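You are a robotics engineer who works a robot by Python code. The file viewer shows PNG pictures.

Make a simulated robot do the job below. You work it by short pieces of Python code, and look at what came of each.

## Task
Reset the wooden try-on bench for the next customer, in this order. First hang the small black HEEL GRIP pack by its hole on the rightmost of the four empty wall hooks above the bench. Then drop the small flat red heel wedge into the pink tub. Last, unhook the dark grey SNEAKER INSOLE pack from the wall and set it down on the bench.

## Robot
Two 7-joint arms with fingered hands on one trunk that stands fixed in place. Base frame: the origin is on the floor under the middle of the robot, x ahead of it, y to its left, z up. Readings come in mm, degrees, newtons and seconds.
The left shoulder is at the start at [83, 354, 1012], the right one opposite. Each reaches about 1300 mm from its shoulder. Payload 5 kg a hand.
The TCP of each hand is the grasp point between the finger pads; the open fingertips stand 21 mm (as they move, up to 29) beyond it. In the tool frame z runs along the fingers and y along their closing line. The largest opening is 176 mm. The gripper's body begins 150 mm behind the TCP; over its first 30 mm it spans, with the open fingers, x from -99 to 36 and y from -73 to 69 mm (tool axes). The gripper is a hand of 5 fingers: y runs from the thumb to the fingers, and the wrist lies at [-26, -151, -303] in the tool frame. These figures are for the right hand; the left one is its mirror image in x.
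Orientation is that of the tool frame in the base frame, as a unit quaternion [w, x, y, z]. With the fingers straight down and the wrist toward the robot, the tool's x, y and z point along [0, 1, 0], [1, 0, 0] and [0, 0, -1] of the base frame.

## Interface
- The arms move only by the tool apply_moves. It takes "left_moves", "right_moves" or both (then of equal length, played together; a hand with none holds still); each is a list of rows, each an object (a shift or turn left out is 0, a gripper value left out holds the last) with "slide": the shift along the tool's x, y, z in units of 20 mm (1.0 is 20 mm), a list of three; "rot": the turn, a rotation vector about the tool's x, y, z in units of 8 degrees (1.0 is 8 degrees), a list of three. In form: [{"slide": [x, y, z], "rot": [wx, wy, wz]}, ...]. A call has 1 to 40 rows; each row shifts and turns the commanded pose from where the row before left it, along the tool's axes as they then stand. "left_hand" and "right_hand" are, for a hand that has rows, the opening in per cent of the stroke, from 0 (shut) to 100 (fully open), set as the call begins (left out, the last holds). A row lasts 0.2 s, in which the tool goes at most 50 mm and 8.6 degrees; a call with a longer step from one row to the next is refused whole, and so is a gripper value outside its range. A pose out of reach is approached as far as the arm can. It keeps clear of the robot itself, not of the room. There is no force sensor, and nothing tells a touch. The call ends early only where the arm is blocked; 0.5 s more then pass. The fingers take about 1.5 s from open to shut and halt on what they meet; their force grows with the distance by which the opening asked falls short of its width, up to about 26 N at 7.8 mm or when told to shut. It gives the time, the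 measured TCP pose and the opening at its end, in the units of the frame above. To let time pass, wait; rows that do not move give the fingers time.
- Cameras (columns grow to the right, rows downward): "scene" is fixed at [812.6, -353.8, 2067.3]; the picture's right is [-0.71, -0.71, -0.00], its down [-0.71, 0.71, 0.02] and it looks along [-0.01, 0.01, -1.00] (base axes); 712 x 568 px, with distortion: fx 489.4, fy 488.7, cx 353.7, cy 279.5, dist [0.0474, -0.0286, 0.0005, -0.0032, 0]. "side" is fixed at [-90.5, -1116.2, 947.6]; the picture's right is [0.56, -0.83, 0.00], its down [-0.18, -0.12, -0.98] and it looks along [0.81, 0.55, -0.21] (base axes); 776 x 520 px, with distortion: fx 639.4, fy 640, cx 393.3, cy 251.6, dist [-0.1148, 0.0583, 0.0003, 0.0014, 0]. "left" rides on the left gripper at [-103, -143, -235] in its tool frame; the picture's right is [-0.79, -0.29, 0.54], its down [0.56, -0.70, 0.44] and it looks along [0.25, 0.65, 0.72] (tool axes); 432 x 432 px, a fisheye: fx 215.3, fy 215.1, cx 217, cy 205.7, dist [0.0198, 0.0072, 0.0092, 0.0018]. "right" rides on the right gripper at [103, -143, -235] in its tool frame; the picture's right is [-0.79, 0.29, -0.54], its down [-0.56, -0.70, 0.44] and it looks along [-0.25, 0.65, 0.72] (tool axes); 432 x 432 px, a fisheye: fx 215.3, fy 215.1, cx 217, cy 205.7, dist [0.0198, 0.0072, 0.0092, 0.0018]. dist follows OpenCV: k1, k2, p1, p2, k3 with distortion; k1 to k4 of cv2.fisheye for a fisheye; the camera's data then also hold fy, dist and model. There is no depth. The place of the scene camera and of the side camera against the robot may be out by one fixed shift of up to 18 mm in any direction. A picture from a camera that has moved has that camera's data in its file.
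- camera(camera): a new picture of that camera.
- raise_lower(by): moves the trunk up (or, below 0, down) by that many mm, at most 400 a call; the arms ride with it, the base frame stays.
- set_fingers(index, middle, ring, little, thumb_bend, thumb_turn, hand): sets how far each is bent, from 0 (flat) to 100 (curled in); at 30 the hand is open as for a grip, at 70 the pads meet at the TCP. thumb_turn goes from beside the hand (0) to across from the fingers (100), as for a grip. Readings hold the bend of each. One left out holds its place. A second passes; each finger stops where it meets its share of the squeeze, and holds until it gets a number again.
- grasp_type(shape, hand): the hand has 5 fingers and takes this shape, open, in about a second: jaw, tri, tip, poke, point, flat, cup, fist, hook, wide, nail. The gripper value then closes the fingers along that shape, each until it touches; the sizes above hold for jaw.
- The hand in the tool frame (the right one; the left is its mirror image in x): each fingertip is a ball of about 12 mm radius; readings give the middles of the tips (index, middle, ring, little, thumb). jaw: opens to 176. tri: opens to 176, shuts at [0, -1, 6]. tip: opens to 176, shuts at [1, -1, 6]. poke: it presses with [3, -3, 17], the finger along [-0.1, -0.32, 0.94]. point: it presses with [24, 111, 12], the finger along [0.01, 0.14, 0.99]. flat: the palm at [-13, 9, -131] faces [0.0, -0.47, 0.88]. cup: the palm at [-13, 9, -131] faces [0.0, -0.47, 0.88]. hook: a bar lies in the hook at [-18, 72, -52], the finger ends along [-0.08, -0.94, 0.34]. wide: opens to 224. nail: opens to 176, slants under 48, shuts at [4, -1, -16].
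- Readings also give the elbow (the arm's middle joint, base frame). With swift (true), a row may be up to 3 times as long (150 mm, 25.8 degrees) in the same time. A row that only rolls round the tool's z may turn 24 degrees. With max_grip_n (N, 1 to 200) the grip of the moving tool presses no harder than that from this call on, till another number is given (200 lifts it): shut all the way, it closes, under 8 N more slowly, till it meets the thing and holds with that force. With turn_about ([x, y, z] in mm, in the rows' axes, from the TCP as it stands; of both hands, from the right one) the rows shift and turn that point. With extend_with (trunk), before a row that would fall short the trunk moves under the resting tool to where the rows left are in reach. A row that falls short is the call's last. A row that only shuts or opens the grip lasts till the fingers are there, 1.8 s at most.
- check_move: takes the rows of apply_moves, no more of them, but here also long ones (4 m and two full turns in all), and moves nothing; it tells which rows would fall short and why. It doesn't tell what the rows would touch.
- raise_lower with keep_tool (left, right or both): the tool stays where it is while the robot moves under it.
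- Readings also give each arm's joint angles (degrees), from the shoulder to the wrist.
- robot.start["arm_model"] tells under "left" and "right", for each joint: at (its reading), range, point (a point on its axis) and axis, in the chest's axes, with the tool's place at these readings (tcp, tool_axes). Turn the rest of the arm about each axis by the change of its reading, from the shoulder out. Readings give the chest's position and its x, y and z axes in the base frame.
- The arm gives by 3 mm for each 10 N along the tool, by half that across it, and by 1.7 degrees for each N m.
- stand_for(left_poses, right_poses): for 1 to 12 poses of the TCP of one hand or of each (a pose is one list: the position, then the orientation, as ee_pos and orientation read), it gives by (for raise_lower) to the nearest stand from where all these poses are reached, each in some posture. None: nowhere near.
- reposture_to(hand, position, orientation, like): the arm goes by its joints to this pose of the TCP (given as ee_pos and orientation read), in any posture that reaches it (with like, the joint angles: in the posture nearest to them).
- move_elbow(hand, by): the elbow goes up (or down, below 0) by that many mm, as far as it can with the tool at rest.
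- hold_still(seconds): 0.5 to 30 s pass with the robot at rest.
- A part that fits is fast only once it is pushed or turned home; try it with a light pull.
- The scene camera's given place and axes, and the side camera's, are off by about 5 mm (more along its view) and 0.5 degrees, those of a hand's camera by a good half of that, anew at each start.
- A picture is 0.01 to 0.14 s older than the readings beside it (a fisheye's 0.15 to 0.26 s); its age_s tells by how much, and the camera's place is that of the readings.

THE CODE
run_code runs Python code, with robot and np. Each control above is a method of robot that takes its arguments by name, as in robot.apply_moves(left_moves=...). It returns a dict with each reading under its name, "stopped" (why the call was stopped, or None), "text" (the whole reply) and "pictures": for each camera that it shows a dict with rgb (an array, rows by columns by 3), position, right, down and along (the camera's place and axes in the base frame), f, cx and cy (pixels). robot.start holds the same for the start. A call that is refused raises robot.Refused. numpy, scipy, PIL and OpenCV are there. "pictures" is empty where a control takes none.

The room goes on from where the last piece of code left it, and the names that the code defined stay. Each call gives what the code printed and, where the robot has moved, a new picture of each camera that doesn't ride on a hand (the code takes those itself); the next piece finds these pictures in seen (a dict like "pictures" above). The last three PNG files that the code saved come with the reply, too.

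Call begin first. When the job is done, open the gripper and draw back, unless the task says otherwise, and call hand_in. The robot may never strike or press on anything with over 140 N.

Request:
begin()

```text
The code runs in /workdir/runs/start0.
clock: 0.0
left_ee_pos: [704.8, -6.4, 1014.6]
left_orientation: [0.001, 0.707, 0.707, 0.0]
left_opening: 175.7
left_shape: jaw
left_bend: [30.0, 30.0, 30.0, 30.0, 30.0, 97.0]
left_fingertips: [[-10.2, 99.8, 6.2], [18.8, 100.3, 7.4], [48.8, 101.3, -0.1], [75.1, 98.3, -31.9], [0.2, -100.9, 4.0]]
left_joint angles: [114.0, 12.1, -61.4, 105.0, 66.1, -116.3, 80.2]
left_elbow: [569.3, 427.1, 1110.2]
right_ee_pos: [648.8, -589.4, 1040.0]
right_orientation: [0.0, 0.707, 0.707, -0.002]
right_opening: 175.8
right_shape: jaw
right_bend: [30.0, 30.0, 30.0, 30.0, 30.0, 97.0]
right_fingertips: [[10.9, 99.9, 6.0], [-19.4, 99.7, 7.0], [-48.7, 101.1, -0.5], [-74.7, 98.0, -32.3], [0.1, -101.8, 3.9]]
right_joint angles: [84.9, 67.1, -16.8, 114.6, 78.9, -113.7, 32.0]
right_elbow: [286.9, -812.5, 978.7]
trunk travel left (down, up): [-175.0, 626.0]
chest position: [80.0, 0.1, 1015.5]
chest axes: [[0.9641, 0.0002, -0.2657], [-0.0002, 1.0, 0.0001], [0.2657, 0.0, 0.9641]]
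at 0 s; pictures: scene, side
```

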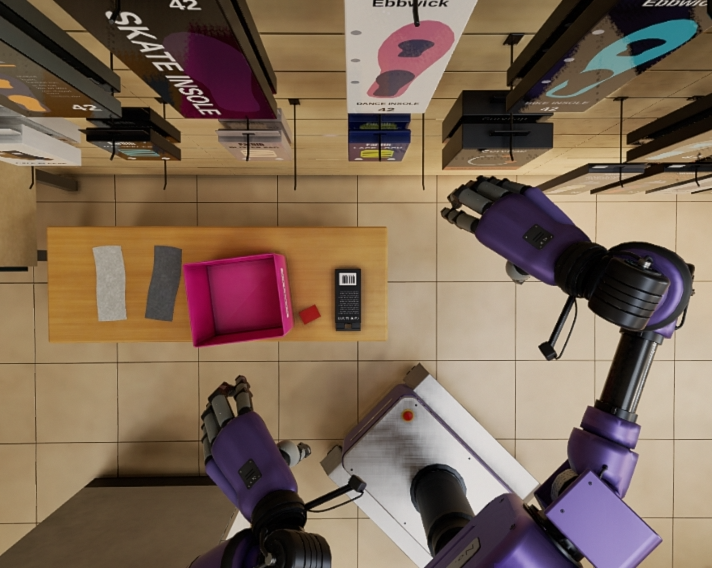

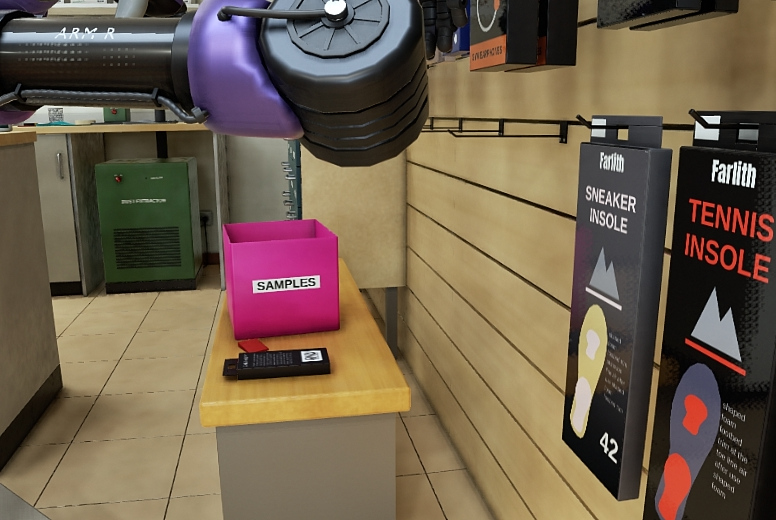

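```python
import numpy as np, cv2, os
from PIL import Image
print(os.getcwd())
print(robot.start.keys())
for k,v in robot.start.items():
    if k not in('pictures','text'): print(k, v)
for k,p in robot.start['pictures'].items():
    print(k,{a:b for a,b in p.items() if a!='rgb'})
for c in ['left','right']:
    r=robot.camera(camera=c)
    p=r['pictures'][c]
    print({a:b for a,b in p.items() if a!='rgb'})
    Image.fromarray(p['rgb']).resize((864,864),Image.LANCZOS).save(c+'.png')
Image.fromarray(robot.start['pictures']['scene']['rgb']).resize((712*2,568*2),Image.LANCZOS).save('scene.png')
```

```text
/workdir/runs/start0
dict_keys(['stopped', 'text', 'clock', 'left_ee_pos', 'left_orientation', 'left_opening', 'left_shape', 'left_bend', 'left_fingertips', 'left_joint angles', 'left_elbow', 'right_ee_pos', 'right_orientation', 'right_opening', 'right_shape', 'right_bend', 'right_fingertips', 'right_joint angles', 'right_elbow', 'trunk travel left (down, up)', 'chest position', 'chest axes', 'pictures', 'arm_model'])
stopped None
clock 0.0
left_ee_pos [704.8, -6.4, 1014.6]
left_orientation [0.001, 0.707, 0.707, 0.0]
left_opening 175.7
left_shape jaw
left_bend [30.0, 30.0, 30.0, 30.0, 30.0, 97.0]
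left_fingertips [[-10.2, 99.8, 6.2], [18.8, 100.3, 7.4], [48.8, 101.3, -0.1], [75.1, 98.3, -31.9], [0.2, -100.9, 4.0]]
left_joint angles [114.0, 12.1, -61.4, 105.0, 66.1, -116.3, 80.2]
left_elbow [569.3, 427.1, 1110.2]
right_ee_pos [648.8, -589.4, 1040.0]
right_orientation [0.0, 0.707, 0.707, -0.002]
right_opening 175.8
right_shape jaw
right_bend [30.0, 30.0, 30.0, 30.0, 30.0, 97.0]
right_fingertips [[10.9, 99.9, 6.0], [-19.4, 99.7, 7.0], [-48.7, 101.1, -0.5], [-74.7, 98.0, -32.3], [0.1, -101.8, 3.9]]
right_joint angles [84.9, 67.1, -16.8, 114.6, 78.9, -113.7, 32.0]
right_elbow [286.9, -812.5, 978.7]
trunk travel left (down, up) [-175.0, 626.0]
chest position [80.0, 0.1, 1015.5]
chest axes [[0.9641, 0.0002, -0.2657], [-0.0002, 1.0, 0.0001], [0.2657, 0.0, 0.9641]]
arm_model {'left': {'at': [113.96, 12.09, -61.4, 105.05, 66.11, -116.35, 80.19], 'range': [[-66.0, 170.0], [-23.0, 147.0], [-147.0, 147.0], [2.0, 144.0], [-164.0, 164.0], [-115.0, 115.0], [-172.0, 172.0]], 'point': [[5.5, 268.5, -2.4], [5.5, 354.2, -2.4], [138.5, 385.6, 59.0], [447.4, 427.2, 221.0], [439.8, 296.2, 297.7], [357.4, 19.4, 419.2], [401.5, 19.5, 386.2]], 'axis': [[0.0, -1.0, 0.0001], [-0.4193, 0.0001, 0.9079], [-0.8877, -0.2095, -0.41], [0.4591, -0.4681, -0.755], [0.2631, 0.8834, -0.3878], [-0.5899, -0.1708, -0.7892], [-0.8009, -0.001, 0.5988]], 'slides': [False, False, False, False, False, False, False], 'tcp': [586.7, -6.5, 170.6], 'tool_axes': [[-0.0011, 1.0, 0.0003], [0.9602, 0.0009, 0.2792], [0.2792, 0.0006, -0.9602]]}, 'right': {'at': [84.94, 67.14, -16.84, 114.65, 78.85, -113.69, 31.98], 'range': [[-66.0, 170.0], [-23.0, 147.0], [-147.0, 147.0], [2.0, 144.0], [-164.0, 164.0], [-115.0, 115.0], [-172.0, 172.0]], 'point': [[5.5, -268.3, -2.4], [5.5, -354.1, -2.4], [63.5, -492.1, -6.7], [211.3, -809.9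, 17.7], [250.7, -767.2, 158.1], [296.0, -614.8, 428.1], [340.0, -614.8, 395.1]], 'axis': [[0.0, -1.0, 0.0001], [-0.0738, -0.0001, -0.9973], [0.3873, -0.9215, -0.0286], [-0.8582, -0.3717, 0.354], [0.1446, 0.4866, 0.8616], [0.3173, -0.8476, 0.4254], [0.8002, -0.0015, -0.5998]], 'slides': [False, False, False, False, False, False, False], 'tcp': [524.9, -589.1, 179.3], 'tool_axes': [[0.0004, 1.0, -0.0019], [0.9606, 0.0001, 0.2781], [0.2781, -0.0019, -0.9606]]}}
scene {'position': array([ 812.6, -353.8, 2067.3]), 'right': array([-0.707 , -0.7072, -0.0025]), 'down': array([-0.7072,  0.7068,  0.0176]), 'along': array([-0.0107,  0.0142, -0.9998]), 'f': 489.4, 'cx': 353.7, 'cy': 279.5, 'fy': 488.7, 'dist': array([ 0.0474, -0.0286,  0.0005, -0.0032,  0.    ]), 'model': 'radial', 'age_s': 0.02}
right {'position': array([ 505. , -486.4, 1275.5]), 'right': array([ 0.2893, -0.7897,  0.5409]), 'down': array([-0.7024, -0.5591, -0.4405]), 'along': array([ 0.6503, -0.2525, -0.7165]), 'f': 215.3, 'cx': 217.0, 'cy': 205.7, 'fy': 215.1, 'dist': array([0.0198, 0.0072, 0.0092, 0.0018]), 'model': 'fisheye', 'age_s': 0.173}
left {'position': array([ 561.8, -109.6, 1249.8]), 'right': array([-0.2869, -0.791 , -0.5403]), 'down': array([-0.7027,  0.5572, -0.4425]), 'along': array([ 0.651 ,  0.2528, -0.7157]), 'f': 215.3, 'cx': 217.0, 'cy': 205.7, 'fy': 215.1, 'dist': array([0.0198, 0.0072, 0.0092, 0.0018]), 'model': 'fisheye', 'age_s': 0.182}
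side {'position': array([  -90.5, -1116.2,   947.6]), 'right': array([ 0.5586, -0.8295,  0.    ]), 'down': array([-0.1759, -0.1185, -0.9772]), 'along': array([ 0.8106,  0.5459, -0.2121]), 'f': 639.4, 'cx': 393.3, 'cy': 251.6, 'fy': 640.0, 'dist': array([-0.1148,  0.0583,  0.0003,  0.0014,  0.    ]), 'model': 'radial', 'age_s': 0.015}
{'position': array([ 561.8, -109.6, 1249.8]), 'right': array([-0.2869, -0.791 , -0.5403]), 'down': array([-0.7027,  0.5572, -0.4425]), 'along': array([ 0.651 ,  0.2528, -0.7157]), 'f': 215.3, 'cx': 217.0, 'cy': 205.7, 'fy': 215.1, 'dist': array([0.0198, 0.0072, 0.0092, 0.0018]), 'model': 'fisheye', 'age_s': 0.182}
{'position': array([ 505. , -486.4, 1275.5]), 'right': array([ 0.2893, -0.7897,  0.5409]), 'down': array([-0.7024, -0.5591, -0.4405]), 'along': array([ 0.6503, -0.2525, -0.7165]), 'f': 215.3, 'cx': 217.0, 'cy': 205.7, 'fy': 215.1, 'dist': array([0.0198, 0.0072, 0.0092, 0.0018]), 'model': 'fisheye', 'age_s': 0.173}
at 0 s; pictures: left.png, right.png, scene.png
```

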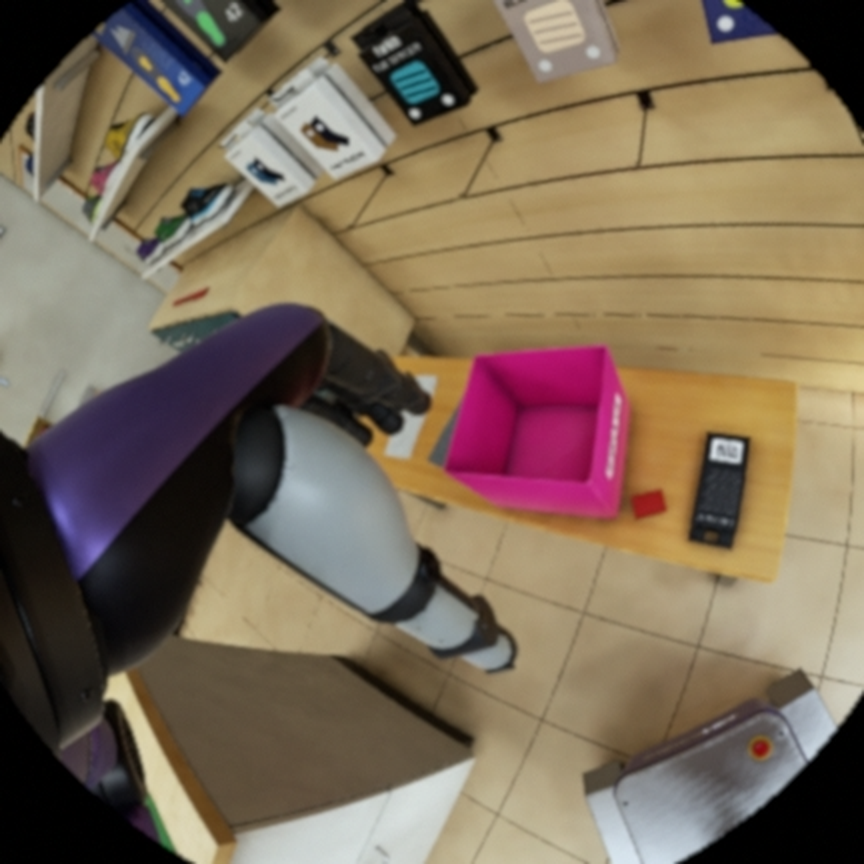

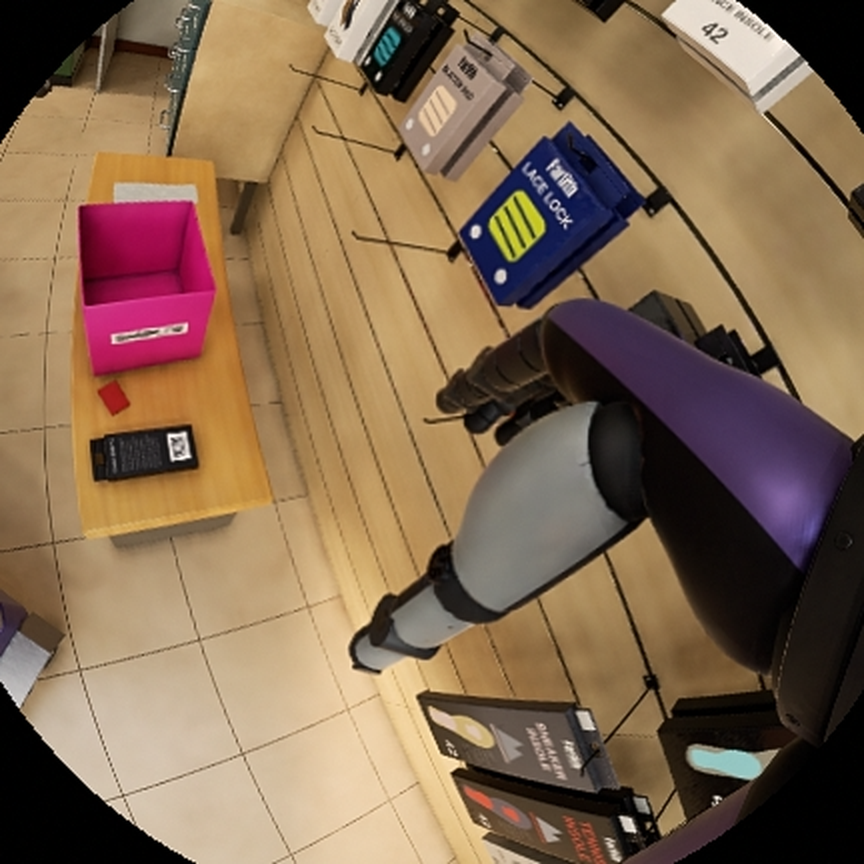

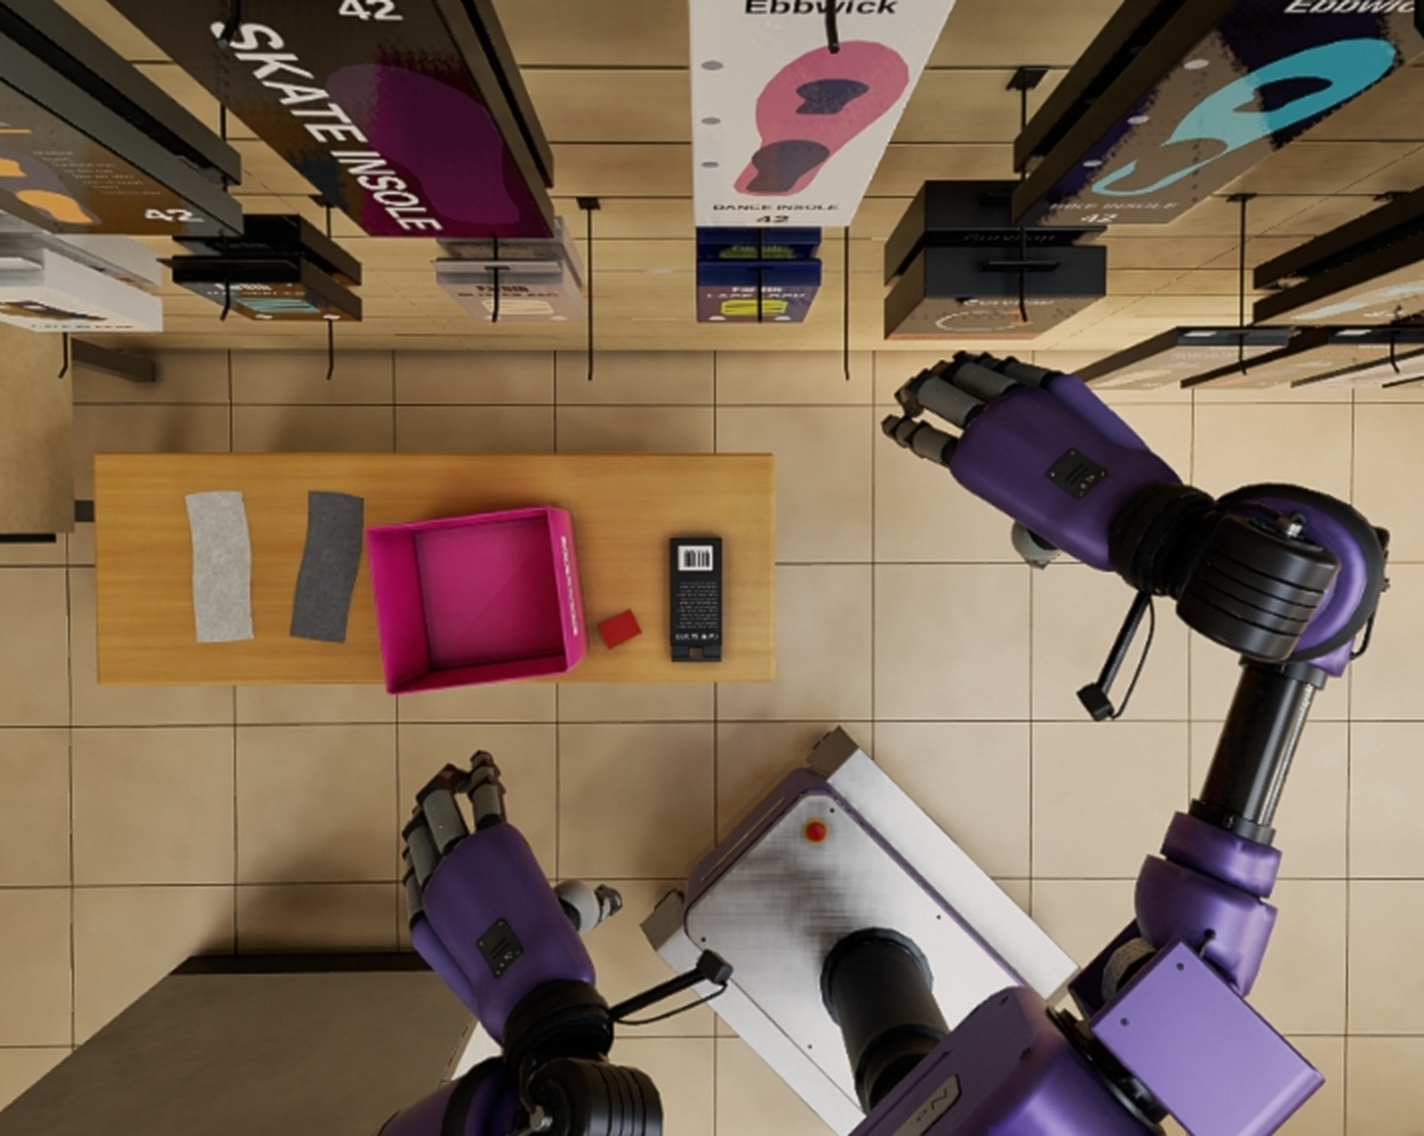

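```python
from scipy.spatial.transform import Rotation as Rot
from scipy.optimize import least_squares
np.set_printoptions(precision=3,suppress=True,linewidth=160)
def Kof(p): return np.array([[p['f'],0,p['cx']],[0,p.get('fy',p['f']),p['cy']],[0,0,1.]])
def Rc(p):
    M=np.stack([p['right'],p['down'],p['along']],1); U_,S_,Vt=np.linalg.svd(M); return U_@Vt
def ray(p,uv):
    uv=np.array(uv,float).reshape(-1,1,2)
    if p['model']=='fisheye':
        x=(uv[:,0,0]-p['cx'])/p['f']; y=(uv[:,0,1]-p['cy'])/p['fy']
        td=np.hypot(x,y); t=td.copy(); k=p['dist']
        for _ in range(30):
            f=t*(1+k[0]*t**2+k[1]*t**4+k[2]*t**6+k[3]*t**8)-td
            df=1+3*k[0]*t**2+5*k[1]*t**4+7*k[2]*t**6+9*k[3]*t**8
            t-=f/df
        s=np.sin(t)/np.maximum(td,1e-9)
        d=np.stack([x*s,y*s,np.cos(t)],1)
    else:
        n=cv2.undistortPointsIter(uv,Kof(p),np.array(p['dist']),None,None,(3,50,1e-9)).reshape(-1,2)
        d=np.c_[n,np.ones(len(n))]
    d=d@Rc(p).T; d/=np.linalg.norm(d,axis=1,keepdims=True)
    return d[0] if len(d)==1 else d
def proj(p,X):
    X=np.array(X,float).reshape(-1,3); c=(X-p['position'])@Rc(p)
    if p['model']=='fisheye':
        r=np.hypot(c[:,0],c[:,1]); t=np.arctan2(r,c[:,2]); k=p['dist']
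        td=t*(1+k[0]*t**2+k[1]*t**4+k[2]*t**6+k[3]*t**8)
        uv=np.stack([p['cx']+p['f']*td*c[:,0]/np.maximum(r,1e-9),p['cy']+p['fy']*td*c[:,1]/np.maximum(r,1e-9)],1)
    else:
        uv=cv2.projectPoints(c,np.zeros(3),np.zeros(3),Kof(p),np.array(p['dist']))[0].reshape(-1,2)
    return uv[0] if len(uv)==1 else uv
def tri(obs,verbose=False):
    A=np.zeros((3,3));b=np.zeros(3)
    for p,uv in obs:
        d=ray(p,uv);M=np.eye(3)-np.outer(d,d);A+=M;b+=M@p['position']
    X=np.linalg.solve(A,b)
    if verbose: print('res',[np.round(proj(p,X)-np.array(uv),1).tolist() for p,uv in obs])
    return X
def onz(p,uv,z):
    d=ray(p,uv); return p['position']+d*(z-p['position'][2])/d[2]
# wall frame: a = along wall to right, b = toward the wall, z up
s2=np.sqrt(.5)
WB=np.array([[-s2,s2,0],[-s2,-s2,0],[0,0,1.]])  # columns a,b,z in base
def W(X): return np.array(X)@WB
def B(w): return np.array(w,float)@WB.T
def crop(p,box,s,name,pts=None,grid=True,gamma=1.0):
    x0,y0,x1,y1=box
    rgb=p['rgb']
    if gamma!=1.0: rgb=(255*(rgb/255.)**gamma).astype(np.uint8)
    im=np.array(Image.fromarray(rgb).crop(box).resize(((x1-x0)*s,(y1-y0)*s),Image.BICUBIC))
    if grid:
        st=10 if (x1-x0)<=200 else 20 if (x1-x0)<=450 else 50
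        for x in range((x0+st-1)//st*st,x1,st):
            X=int((x-x0+.5)*s); cv2.line(im,(X,0),(X,8),(0,255,0),1); cv2.putText(im,str(x),(X-12,20),0,0.38,(0,255,0),1)
        for y in range((y0+st-1)//st*st,y1,st):
            Y=int((y-y0+.5)*s); cv2.line(im,(0,Y),(8,Y),(0,255,0),1); cv2.putText(im,str(y),(10,Y+4),0,0.38,(0,255,0),1)
    if pts is not None:
        for q in np.array(pts).reshape(-1,2):
            cv2.circle(im,(int((q[0]-x0+.5)*s),int((q[1]-y0+.5)*s)),3,(0,255,255),1)
    Image.fromarray(im).save(name)
S0=robot.start['pictures']['scene'];D0=robot.start['pictures']['side'];L0=robot.start['pictures']['left'];R0=robot.start['pictures']['right']
print(np.linalg.det(WB), W(S0['position']), W(D0['position']))
crop(S0,(280,240,400,350),9,'a.png',gamma=0.7)
crop(D0,(190,310,420,440),5,'b.png',gamma=0.7)
crop(D0,(400,80,776,200),4,'c.png',gamma=0.7)
```

```text
1.0 [-324.421  824.769 2067.3  ] [853.266 725.279 947.6  ]
at 0 s; pictures: a.png, b.png, c.png
```

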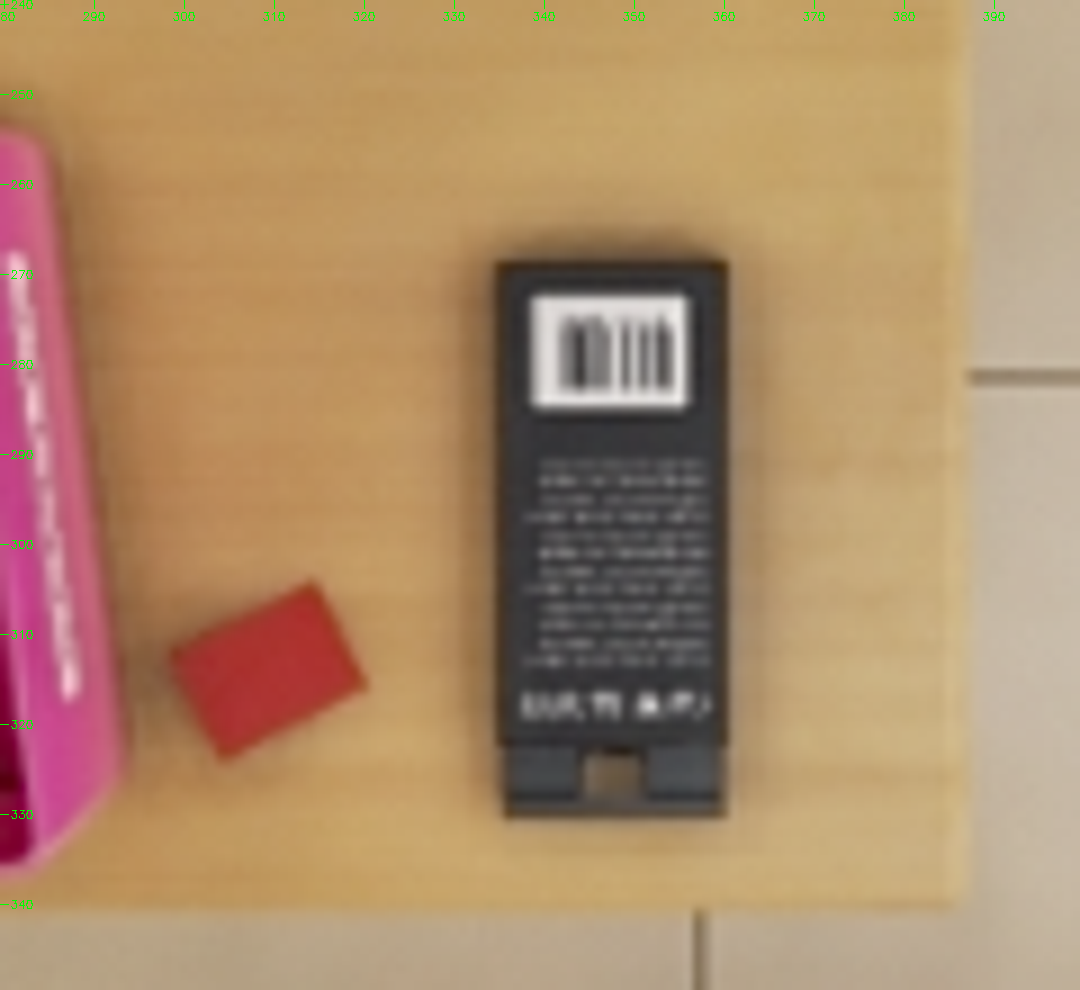

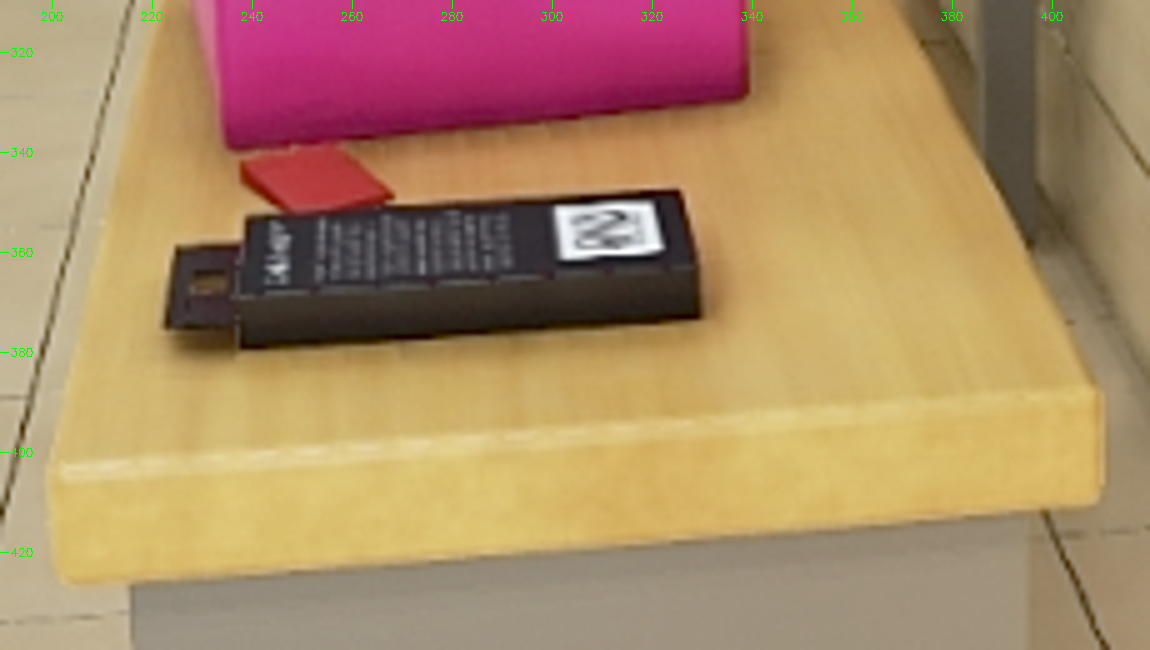

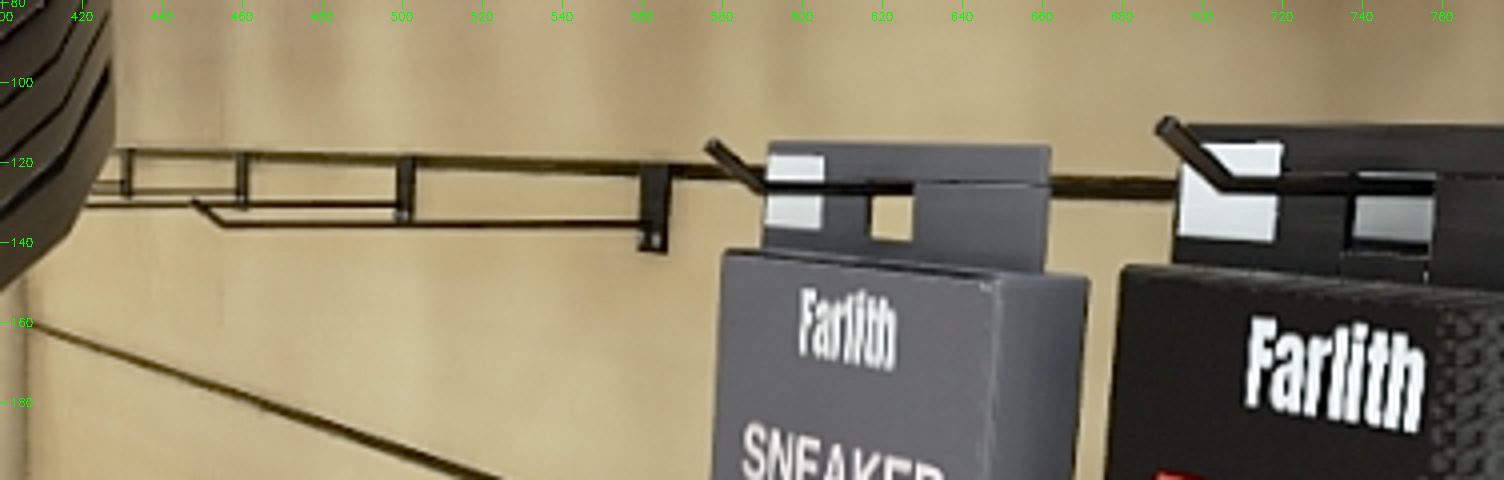

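```python
def cp(box,s,X,Y): return (box[0]+X/s-.5, box[1]+Y/s-.5)
A=lambda X,Y:cp((280,240),9,X,Y); Bb=lambda X,Y:cp((190,310),5,X,Y); C=lambda X,Y:cp((400,80),4,X,Y)
for n,o in dict(
 pack_far_right=[(S0,A(728,261)),(D0,Bb(697,265))],
 pack_far_left=[(S0,A(496,261)),(D0,Bb(680,189))],
 pack_near_right=[(S0,A(728,745)),(D0,Bb(238,295))],
 pack_near_left=[(S0,A(497,745)),(D0,Bb(246,215))],
 tab_r=[(S0,A(727,818)),(D0,Bb(164,328))],
 tab_l=[(S0,A(502,818)),(D0,Bb(176,246))],
 wedge_a=[(S0,A(316,579)),(D0,Bb(394,194))],
 wedge_b=[(S0,A(168,652)),(D0,Bb(340,146))],
 wedge_c=[(S0,A(224,763)),(D0,Bb(241,160))],
 bench_near_r=[(S0,A(968,908)),(D0,Bb(52,468))],
 bench_far_r=[(S0,(387,227)),(D0,Bb(1100,388))],
 hook_tip=[(S0,(423.3,189.3)),(D0,C(194,201))],
 sneak_tip=[(S0,(620.8,186)),(D0,C(710,144))],
).items():
    print(n,W(tri(o,True)))
crop(S0,(380,80,712,220),4,'a.png',gamma=0.7)
crop(R0,(20,60,250,290),5,'b.png',gamma=0.7)
crop(R0,(190,320,370,432),7,'c.png',gamma=0.7)
```

```text
res [[-0.1, 1.2], [2.0, -0.1]]
pack_far_right [-306.973  828.636  476.857]
res [[-0.1, 1.1], [1.7, -0.1]]
pack_far_left [-390.652  829.12   476.84 ]
res [[0.0, 1.1], [2.0, 0.0]]
pack_near_right [-306.458  653.638  476.962]
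res [[0.0, 1.2], [1.9, 0.1]]
pack_near_left [-389.955  653.571  477.335]
res [[0.0, 1.2], [2.1, 0.1]]
tab_r [-306.597  625.504  465.397]
res [[0.0, 1.3], [2.1, 0.1]]
tab_l [-388.506  625.443  466.37 ]
res [[-0.0, 1.2], [1.8, 0.0]]
wedge_a [-457.046  712.328  457.472]
res [[-0.0, 0.7], [1.1, 0.0]]
wedge_b [-510.534  687.517  461.591]
res [[0.0, 1.0], [1.5, 0.1]]
wedge_c [-489.746  646.317  465.104]
res [[0.1, 1.2], [2.2, 0.1]]
bench_near_r [-217.777  590.98   452.176]
res [[-0.1, 0.7], [1.2, -0.1]]
bench_far_r [-219.151  967.31   452.664]
res [[-0.0, 0.1], [0.1, -0.0]]
hook_tip [-165.025 1014.926  921.602]
res [[0.1, -0.1], [-0.3, 0.1]]
sneak_tip [ 277.644 1017.25   946.62 ]
at 0 s; pictures: a.png, b.png, c.png
```

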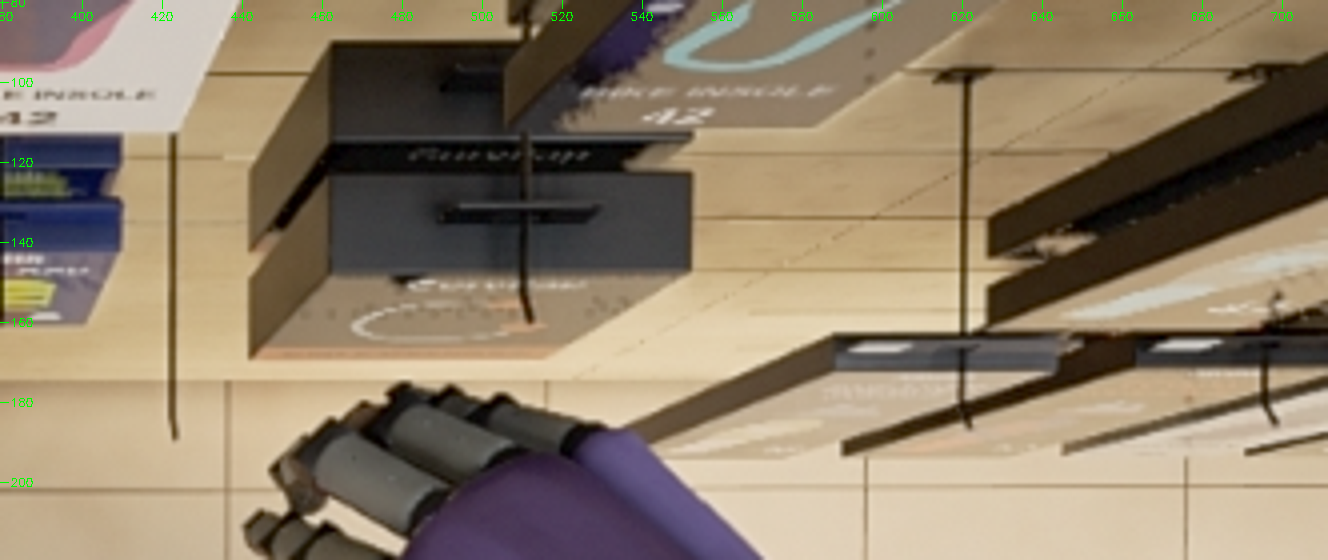

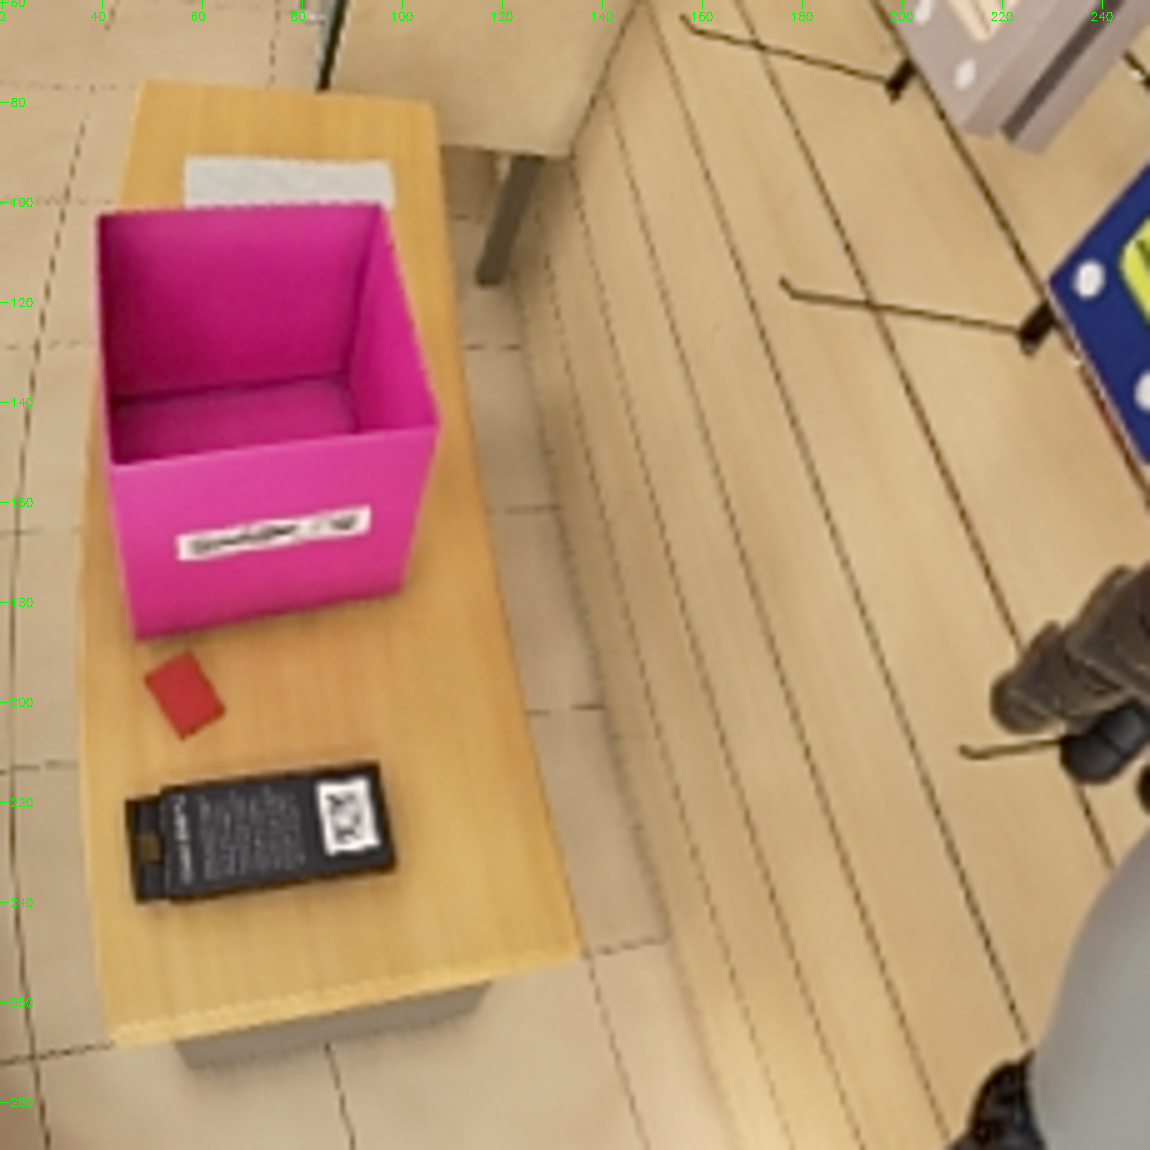

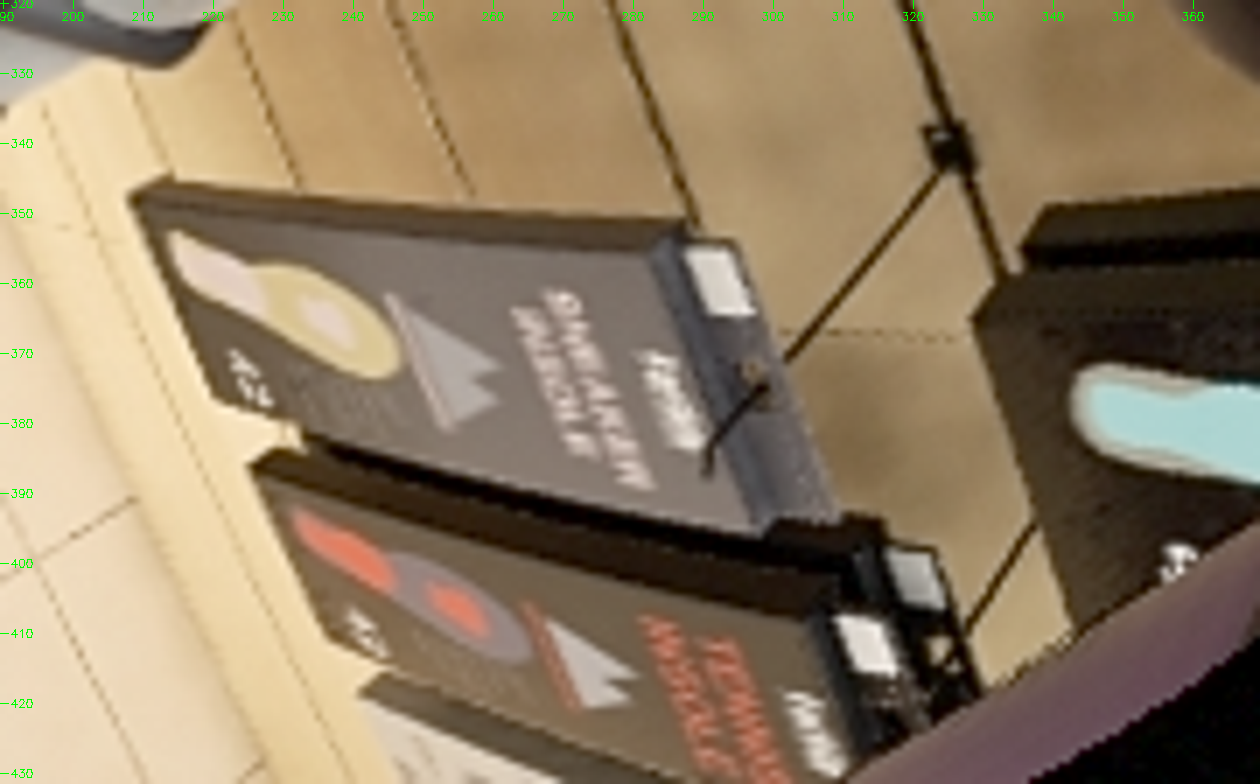

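```python
ST={k:v for k,v in robot.start.items() if k not in('pictures','text')}
def upd(r):
    for k,v in r.items():
        if k not in('pictures','text'): ST[k]=v
    return r
def q2R(q): return Rot.from_quat([q[1],q[2],q[3],q[0]]).as_matrix()
def R2q(R):
    x,y,z,w=Rot.from_matrix(R).as_quat(); return [float(w),float(x),float(y),float(z)]
def pose(h):  # in wall frame
    return W(ST[h+'_ee_pos']), WB.T@q2R(ST[h+'_orientation'])
def frame(y,z):
    z=np.array(z,float);z/=np.linalg.norm(z);y=np.array(y,float);y-=z*(y@z);y/=np.linalg.norm(y)
    return np.stack([np.cross(y,z),y,z],1)
def rot(ax,deg):
    ax=np.array(ax,float); return Rot.from_rotvec(ax/np.linalg.norm(ax)*np.radians(deg)).as_matrix()
AM=robot.start['arm_model']
def chest(): return np.array(ST['chest position']), np.array(ST['chest axes']).T
def fk(h,q,ch=None):
    m=AM[h]; cp_,cR=ch or chest()
    R=np.eye(3);t=np.zeros(3);pts=[]
    for i in range(7):
        p=np.array(m['point'][i]);pts.append(R@p+t)
        Ri=rot(m['axis'][i],q[i]-m['at'][i])
        t=R@(p-Ri@p)+t;R=R@Ri
    tcp=R@np.array(m['tcp'])+t; TR=R@np.array(m['tool_axes']).T
    return W(cR@tcp+cp_), WB.T@cR@TR, np.array([W(cR@p+cp_) for p in pts])
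for h in('left','right'):
    p,R,pts=fk(h,ST[h+'_joint angles']); print(h,p,pose(h)[0],W(ST[h+'_elbow']));print(R);print(pts)
print(robot.start['text'])
print([m for m in dir(robot) if not m.startswith('_')])
import inspect
for m in ['apply_moves','check_move','stand_for','reposture_to','set_fingers','raise_lower']:
    try: print(m,inspect.signature(getattr(robot,m)),getattr(robot,m).__doc__)
    except Exception as e: print(e)
```

```text
left [-484.362  493.411 1024.633] [-493.843  502.894 1014.6  ] [-704.561  100.551 1110.2  ]
[[-0.706 -0.708 -0.01 ]
 [-0.708  0.706  0.011]
 [-0.     0.015 -1.   ]]
[[-249.759 -130.101 1011.752]
 [-310.346 -190.712 1011.76 ]
 [-434.77  -110.767 1035.721]
 [-705.245  100.703 1110.071]
 [-621.951  202.631 1186.059]
 [-393.049  365.219 1325.116]
 [-416.99   389.042 1281.604]]
right [ -32.014  864.457 1048.646] [ -42.002  875.54  1040.   ] [371.655 777.393 978.7  ]
[[-0.707 -0.708 -0.008]
 [-0.708  0.707  0.009]
 [-0.     0.012 -1.   ]]
[[ 129.74   249.55  1011.698]
 [ 190.398  310.232 1011.689]
 [ 249.136  446.582  992.049]
 [ 368.254  776.729  976.106]
 [ 284.888  799.889 1101.021]
 [  95.664  773.959 1349.436]
 [  71.832  797.66  1305.898]]
clock: 0.0
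left_ee_pos: [704.8, -6.4, 1014.6]
left_orientation: [0.001, 0.707, 0.707, 0.0]
left_opening: 175.7
left_shape: jaw
left_bend: [30.0, 30.0, 30.0, 30.0, 30.0, 97.0]
left_fingertips: [[-10.2, 99.8, 6.2], [18.8, 100.3, 7.4], [48.8, 101.3, -0.1], [75.1, 98.3, -31.9], [0.2, -100.9, 4.0]]
left_joint angles: [114.0, 12.1, -61.4, 105.0, 66.1, -116.3, 80.2]
left_elbow: [569.3, 427.1, 1110.2]
right_ee_pos: [648.8, -589.4, 1040.0]
right_orientation: [0.0, 0.707, 0.707, -0.002]
right_opening: 175.8
right_shape: jaw
right_bend: [30.0, 30.0, 30.0, 30.0, 30.0, 97.0]
right_fingertips: [[10.9, 99.9, 6.0], [-19.4, 99.7, 7.0], [-48.7, 101.1, -0.5], [-74.7, 98.0, -32.3], [0.1, -101.8, 3.9]]
right_joint angles: [84.9, 67.1, -16.8, 114.6, 78.9, -113.7, 32.0]
right_elbow: [286.9, -812.5, 978.7]
trunk travel left (down, up): [-175.0, 626.0]
chest position: [80.0, 0.1, 1015.5]
chest axes: [[0.9641, 0.0002, -0.2657], [-0.0002, 1.0, 0.0001], [0.2657, 0.0, 0.9641]]
['Refused', 'start']
apply_moves (**given) None
check_move (**given) None
stand_for (**given) None
reposture_to (**given) None
set_fingers (**given) None
raise_lower (**given) None
at 0 s; pictures: none, as the robot has not moved
```

```python
ea,eb,ez=np.eye(3)
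def P7(p,R): return [float(v) for v in B(p)]+R2q(WB@R)
def stand(l=None,r=None):
    kw={}
    if l: kw['left_poses']=[P7(*x) for x in l]
    if r: kw['right_poses']=[P7(*x) for x in r]
    try: return robot.stand_for(**kw)['text']
    except robot.Refused as e: return 'REF '+str(e)
for b in (690,740,790):
    for sy in (1,-1):
        print(b,sy,'L',stand(l=[([-348,b,467],frame(sy*ea,-ez))]))
        print(b,sy,'R',stand(r=[([-348,b,467],frame(sy*ea,-ez))]))
print('hang R',stand(r=[([-165,1080,840],frame(ea,eb))]))
print('hang L',stand(l=[([-165,1080,840],frame(-ea,eb))]))
print('hang L',stand(l=[([-165,1080,840],frame(ea,eb))]))
print('sneak R',stand(r=[([278,1060,800],frame(ea,eb))]))
print('sneak R',stand(r=[([278,1060,800],frame(-ea,eb))]))
```

```text
690 1 L by: -100.0
690 1 R by: -100.0
690 -1 L by: -100.0
690 -1 R by: 0.0
740 1 L by: None
740 1 R by: -100.0
740 -1 L by: None
740 -1 R by: 0.0
790 1 L by: None
790 1 R by: -100.0
790 -1 L by: None
790 -1 R by: 0.0
hang R by: 0.0
hang L by: None
hang L by: None
sneak R by: 0.0
sneak R by: 0.0
at 0 s; pictures: scene, side
```

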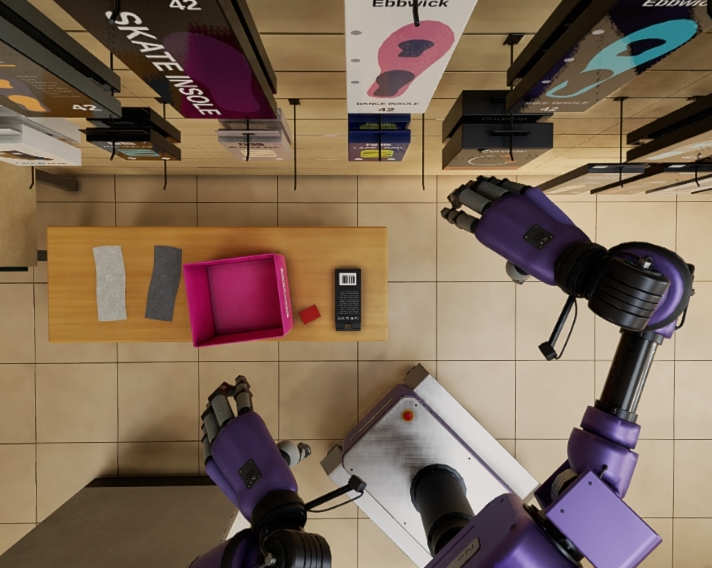

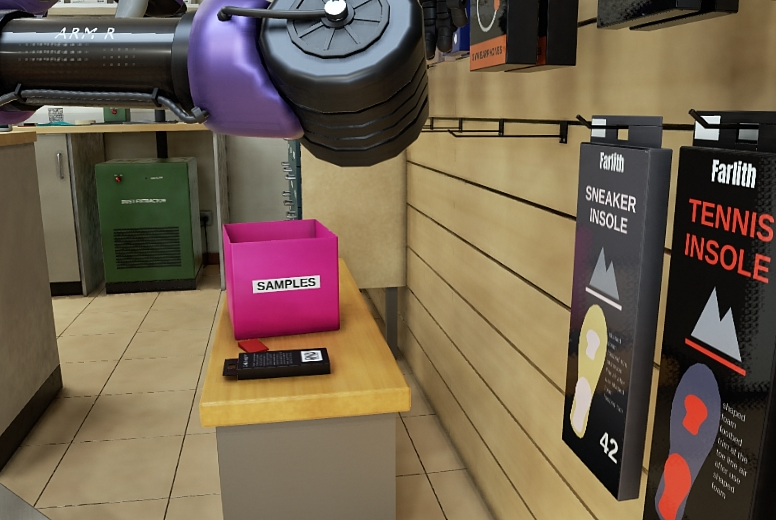

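```python
def rows_for(p0,R0_,wps,step=30,astep=7.0,n_fixed=None):
    rows=[];p=np.array(p0,float);R=R0_.copy()
    for k,(p1,R1) in enumerate(wps):
        p1=np.array(p1,float)
        rv=Rot.from_matrix(R.T@R1).as_rotvec()
        n=n_fixed[k] if n_fixed else max(1,int(np.ceil(max(np.linalg.norm(p1-p)/step,np.degrees(np.linalg.norm(rv))/astep))))
        dp=(p1-p)/n; dR=Rot.from_rotvec(rv/n).as_matrix()
        for i in range(n):
            rows.append({'slide':[float(v) for v in R.T@dp/20],'rot':[float(v) for v in np.degrees(rv/n)/8]})
            p=p+dp;R=R@dR
    return rows
def show(h):
    p,R=pose(h)
    print(h,'p',p.round(1),'y',R[:,1],'z',R[:,2],'open',ST[h+'_opening'],'q',ST[h+'_joint angles'],'elb',W(ST[h+'_elbow']).round(),'stop',ST['stopped'],'t',ST['clock'])
def chk(h,wps,**kw):
    p,R=pose(h);rows=rows_for(p,R,wps,**kw)
    r=robot.check_move(**{h+'_moves':rows[:40]});print(len(rows),r['text'])
def go(h,wps,step=30,astep=7.0,grip=None,quiet=False,**kw):
    if isinstance(wps,tuple): wps=[wps]
    p,R=pose(h);wps=[(a,R if b is None else b) for a,b in wps]
    rows=rows_for(p,R,wps,step,astep)
    for i in range(0,len(rows),40):
        k={h+'_moves':rows[i:i+40]};k.update(kw)
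        if grip is not None:k[h+'_hand']=grip
        r=upd(robot.apply_moves(**k))
        if r['stopped']: print('STOPPED',r['stopped']);break
    if not quiet:
        show(h); p,R=pose(h); print('  err',(p-np.array(wps[-1][0])).round(1),np.degrees(Rot.from_matrix(wps[-1][1].T@R).as_rotvec()).round(2))
    return r
PICS={}
def cam(c,name=None):
    r=robot.camera(camera=c);p=r['pictures'][c]
    p['st']=dict(ST)
    if name:PICS[name]=p
    return p
def save(p,name,s=2,gamma=1.0,pts=None):
    h,w=p['rgb'].shape[:2];crop(p,(0,0,w,h),s,name,gamma=gamma,pts=pts)
Rp=frame(-ea,-ez)
wp=[([-80,800,1000],pose('right')[1]),([-250,760,800],Rp)]
chk('right',wp)
```

```text
13 every row is in reach
right fingertips at the last pose, as now bent (base frame): [[775.0, -282.0, 794.0], [796.0, -303.0, 794.0], [817.0, -323.0, 801.0], [834.0, -344.0, 833.0], [640.0, -432.0, 796.0]]
at 0 s; pictures: scene, side
```

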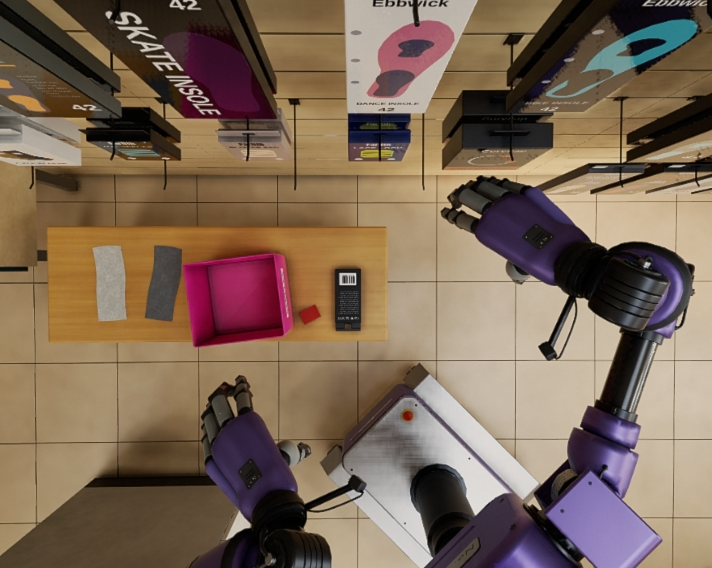

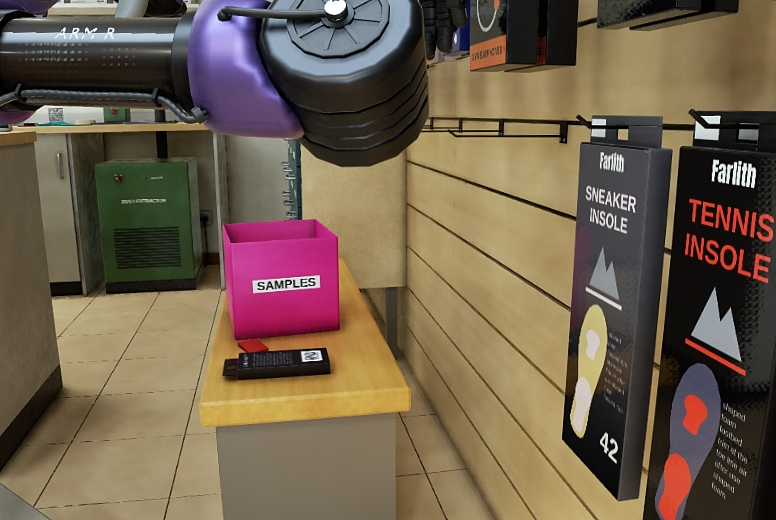

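```python
go('right',wp)
R1=cam('right','R1'); save(R1,'a.png',2)
print(W(R1['position']))
```

```text
right p [-249.5  757.4  799.6] y [-1.    -0.003 -0.012] z [ 0.012 -0.004 -1.   ] open 175.9 q [74.0, 60.8, -39.1, 118.8, 84.0, -80.6, 5.1] elb [319. 778. 906.] stop None t 3.1
  err [ 0.5 -2.6 -0.4] [ 0.71  0.2  -0.18]
[-107.551  656.124 1035.6  ]
at 3 s; pictures: scene, side, a.png
```

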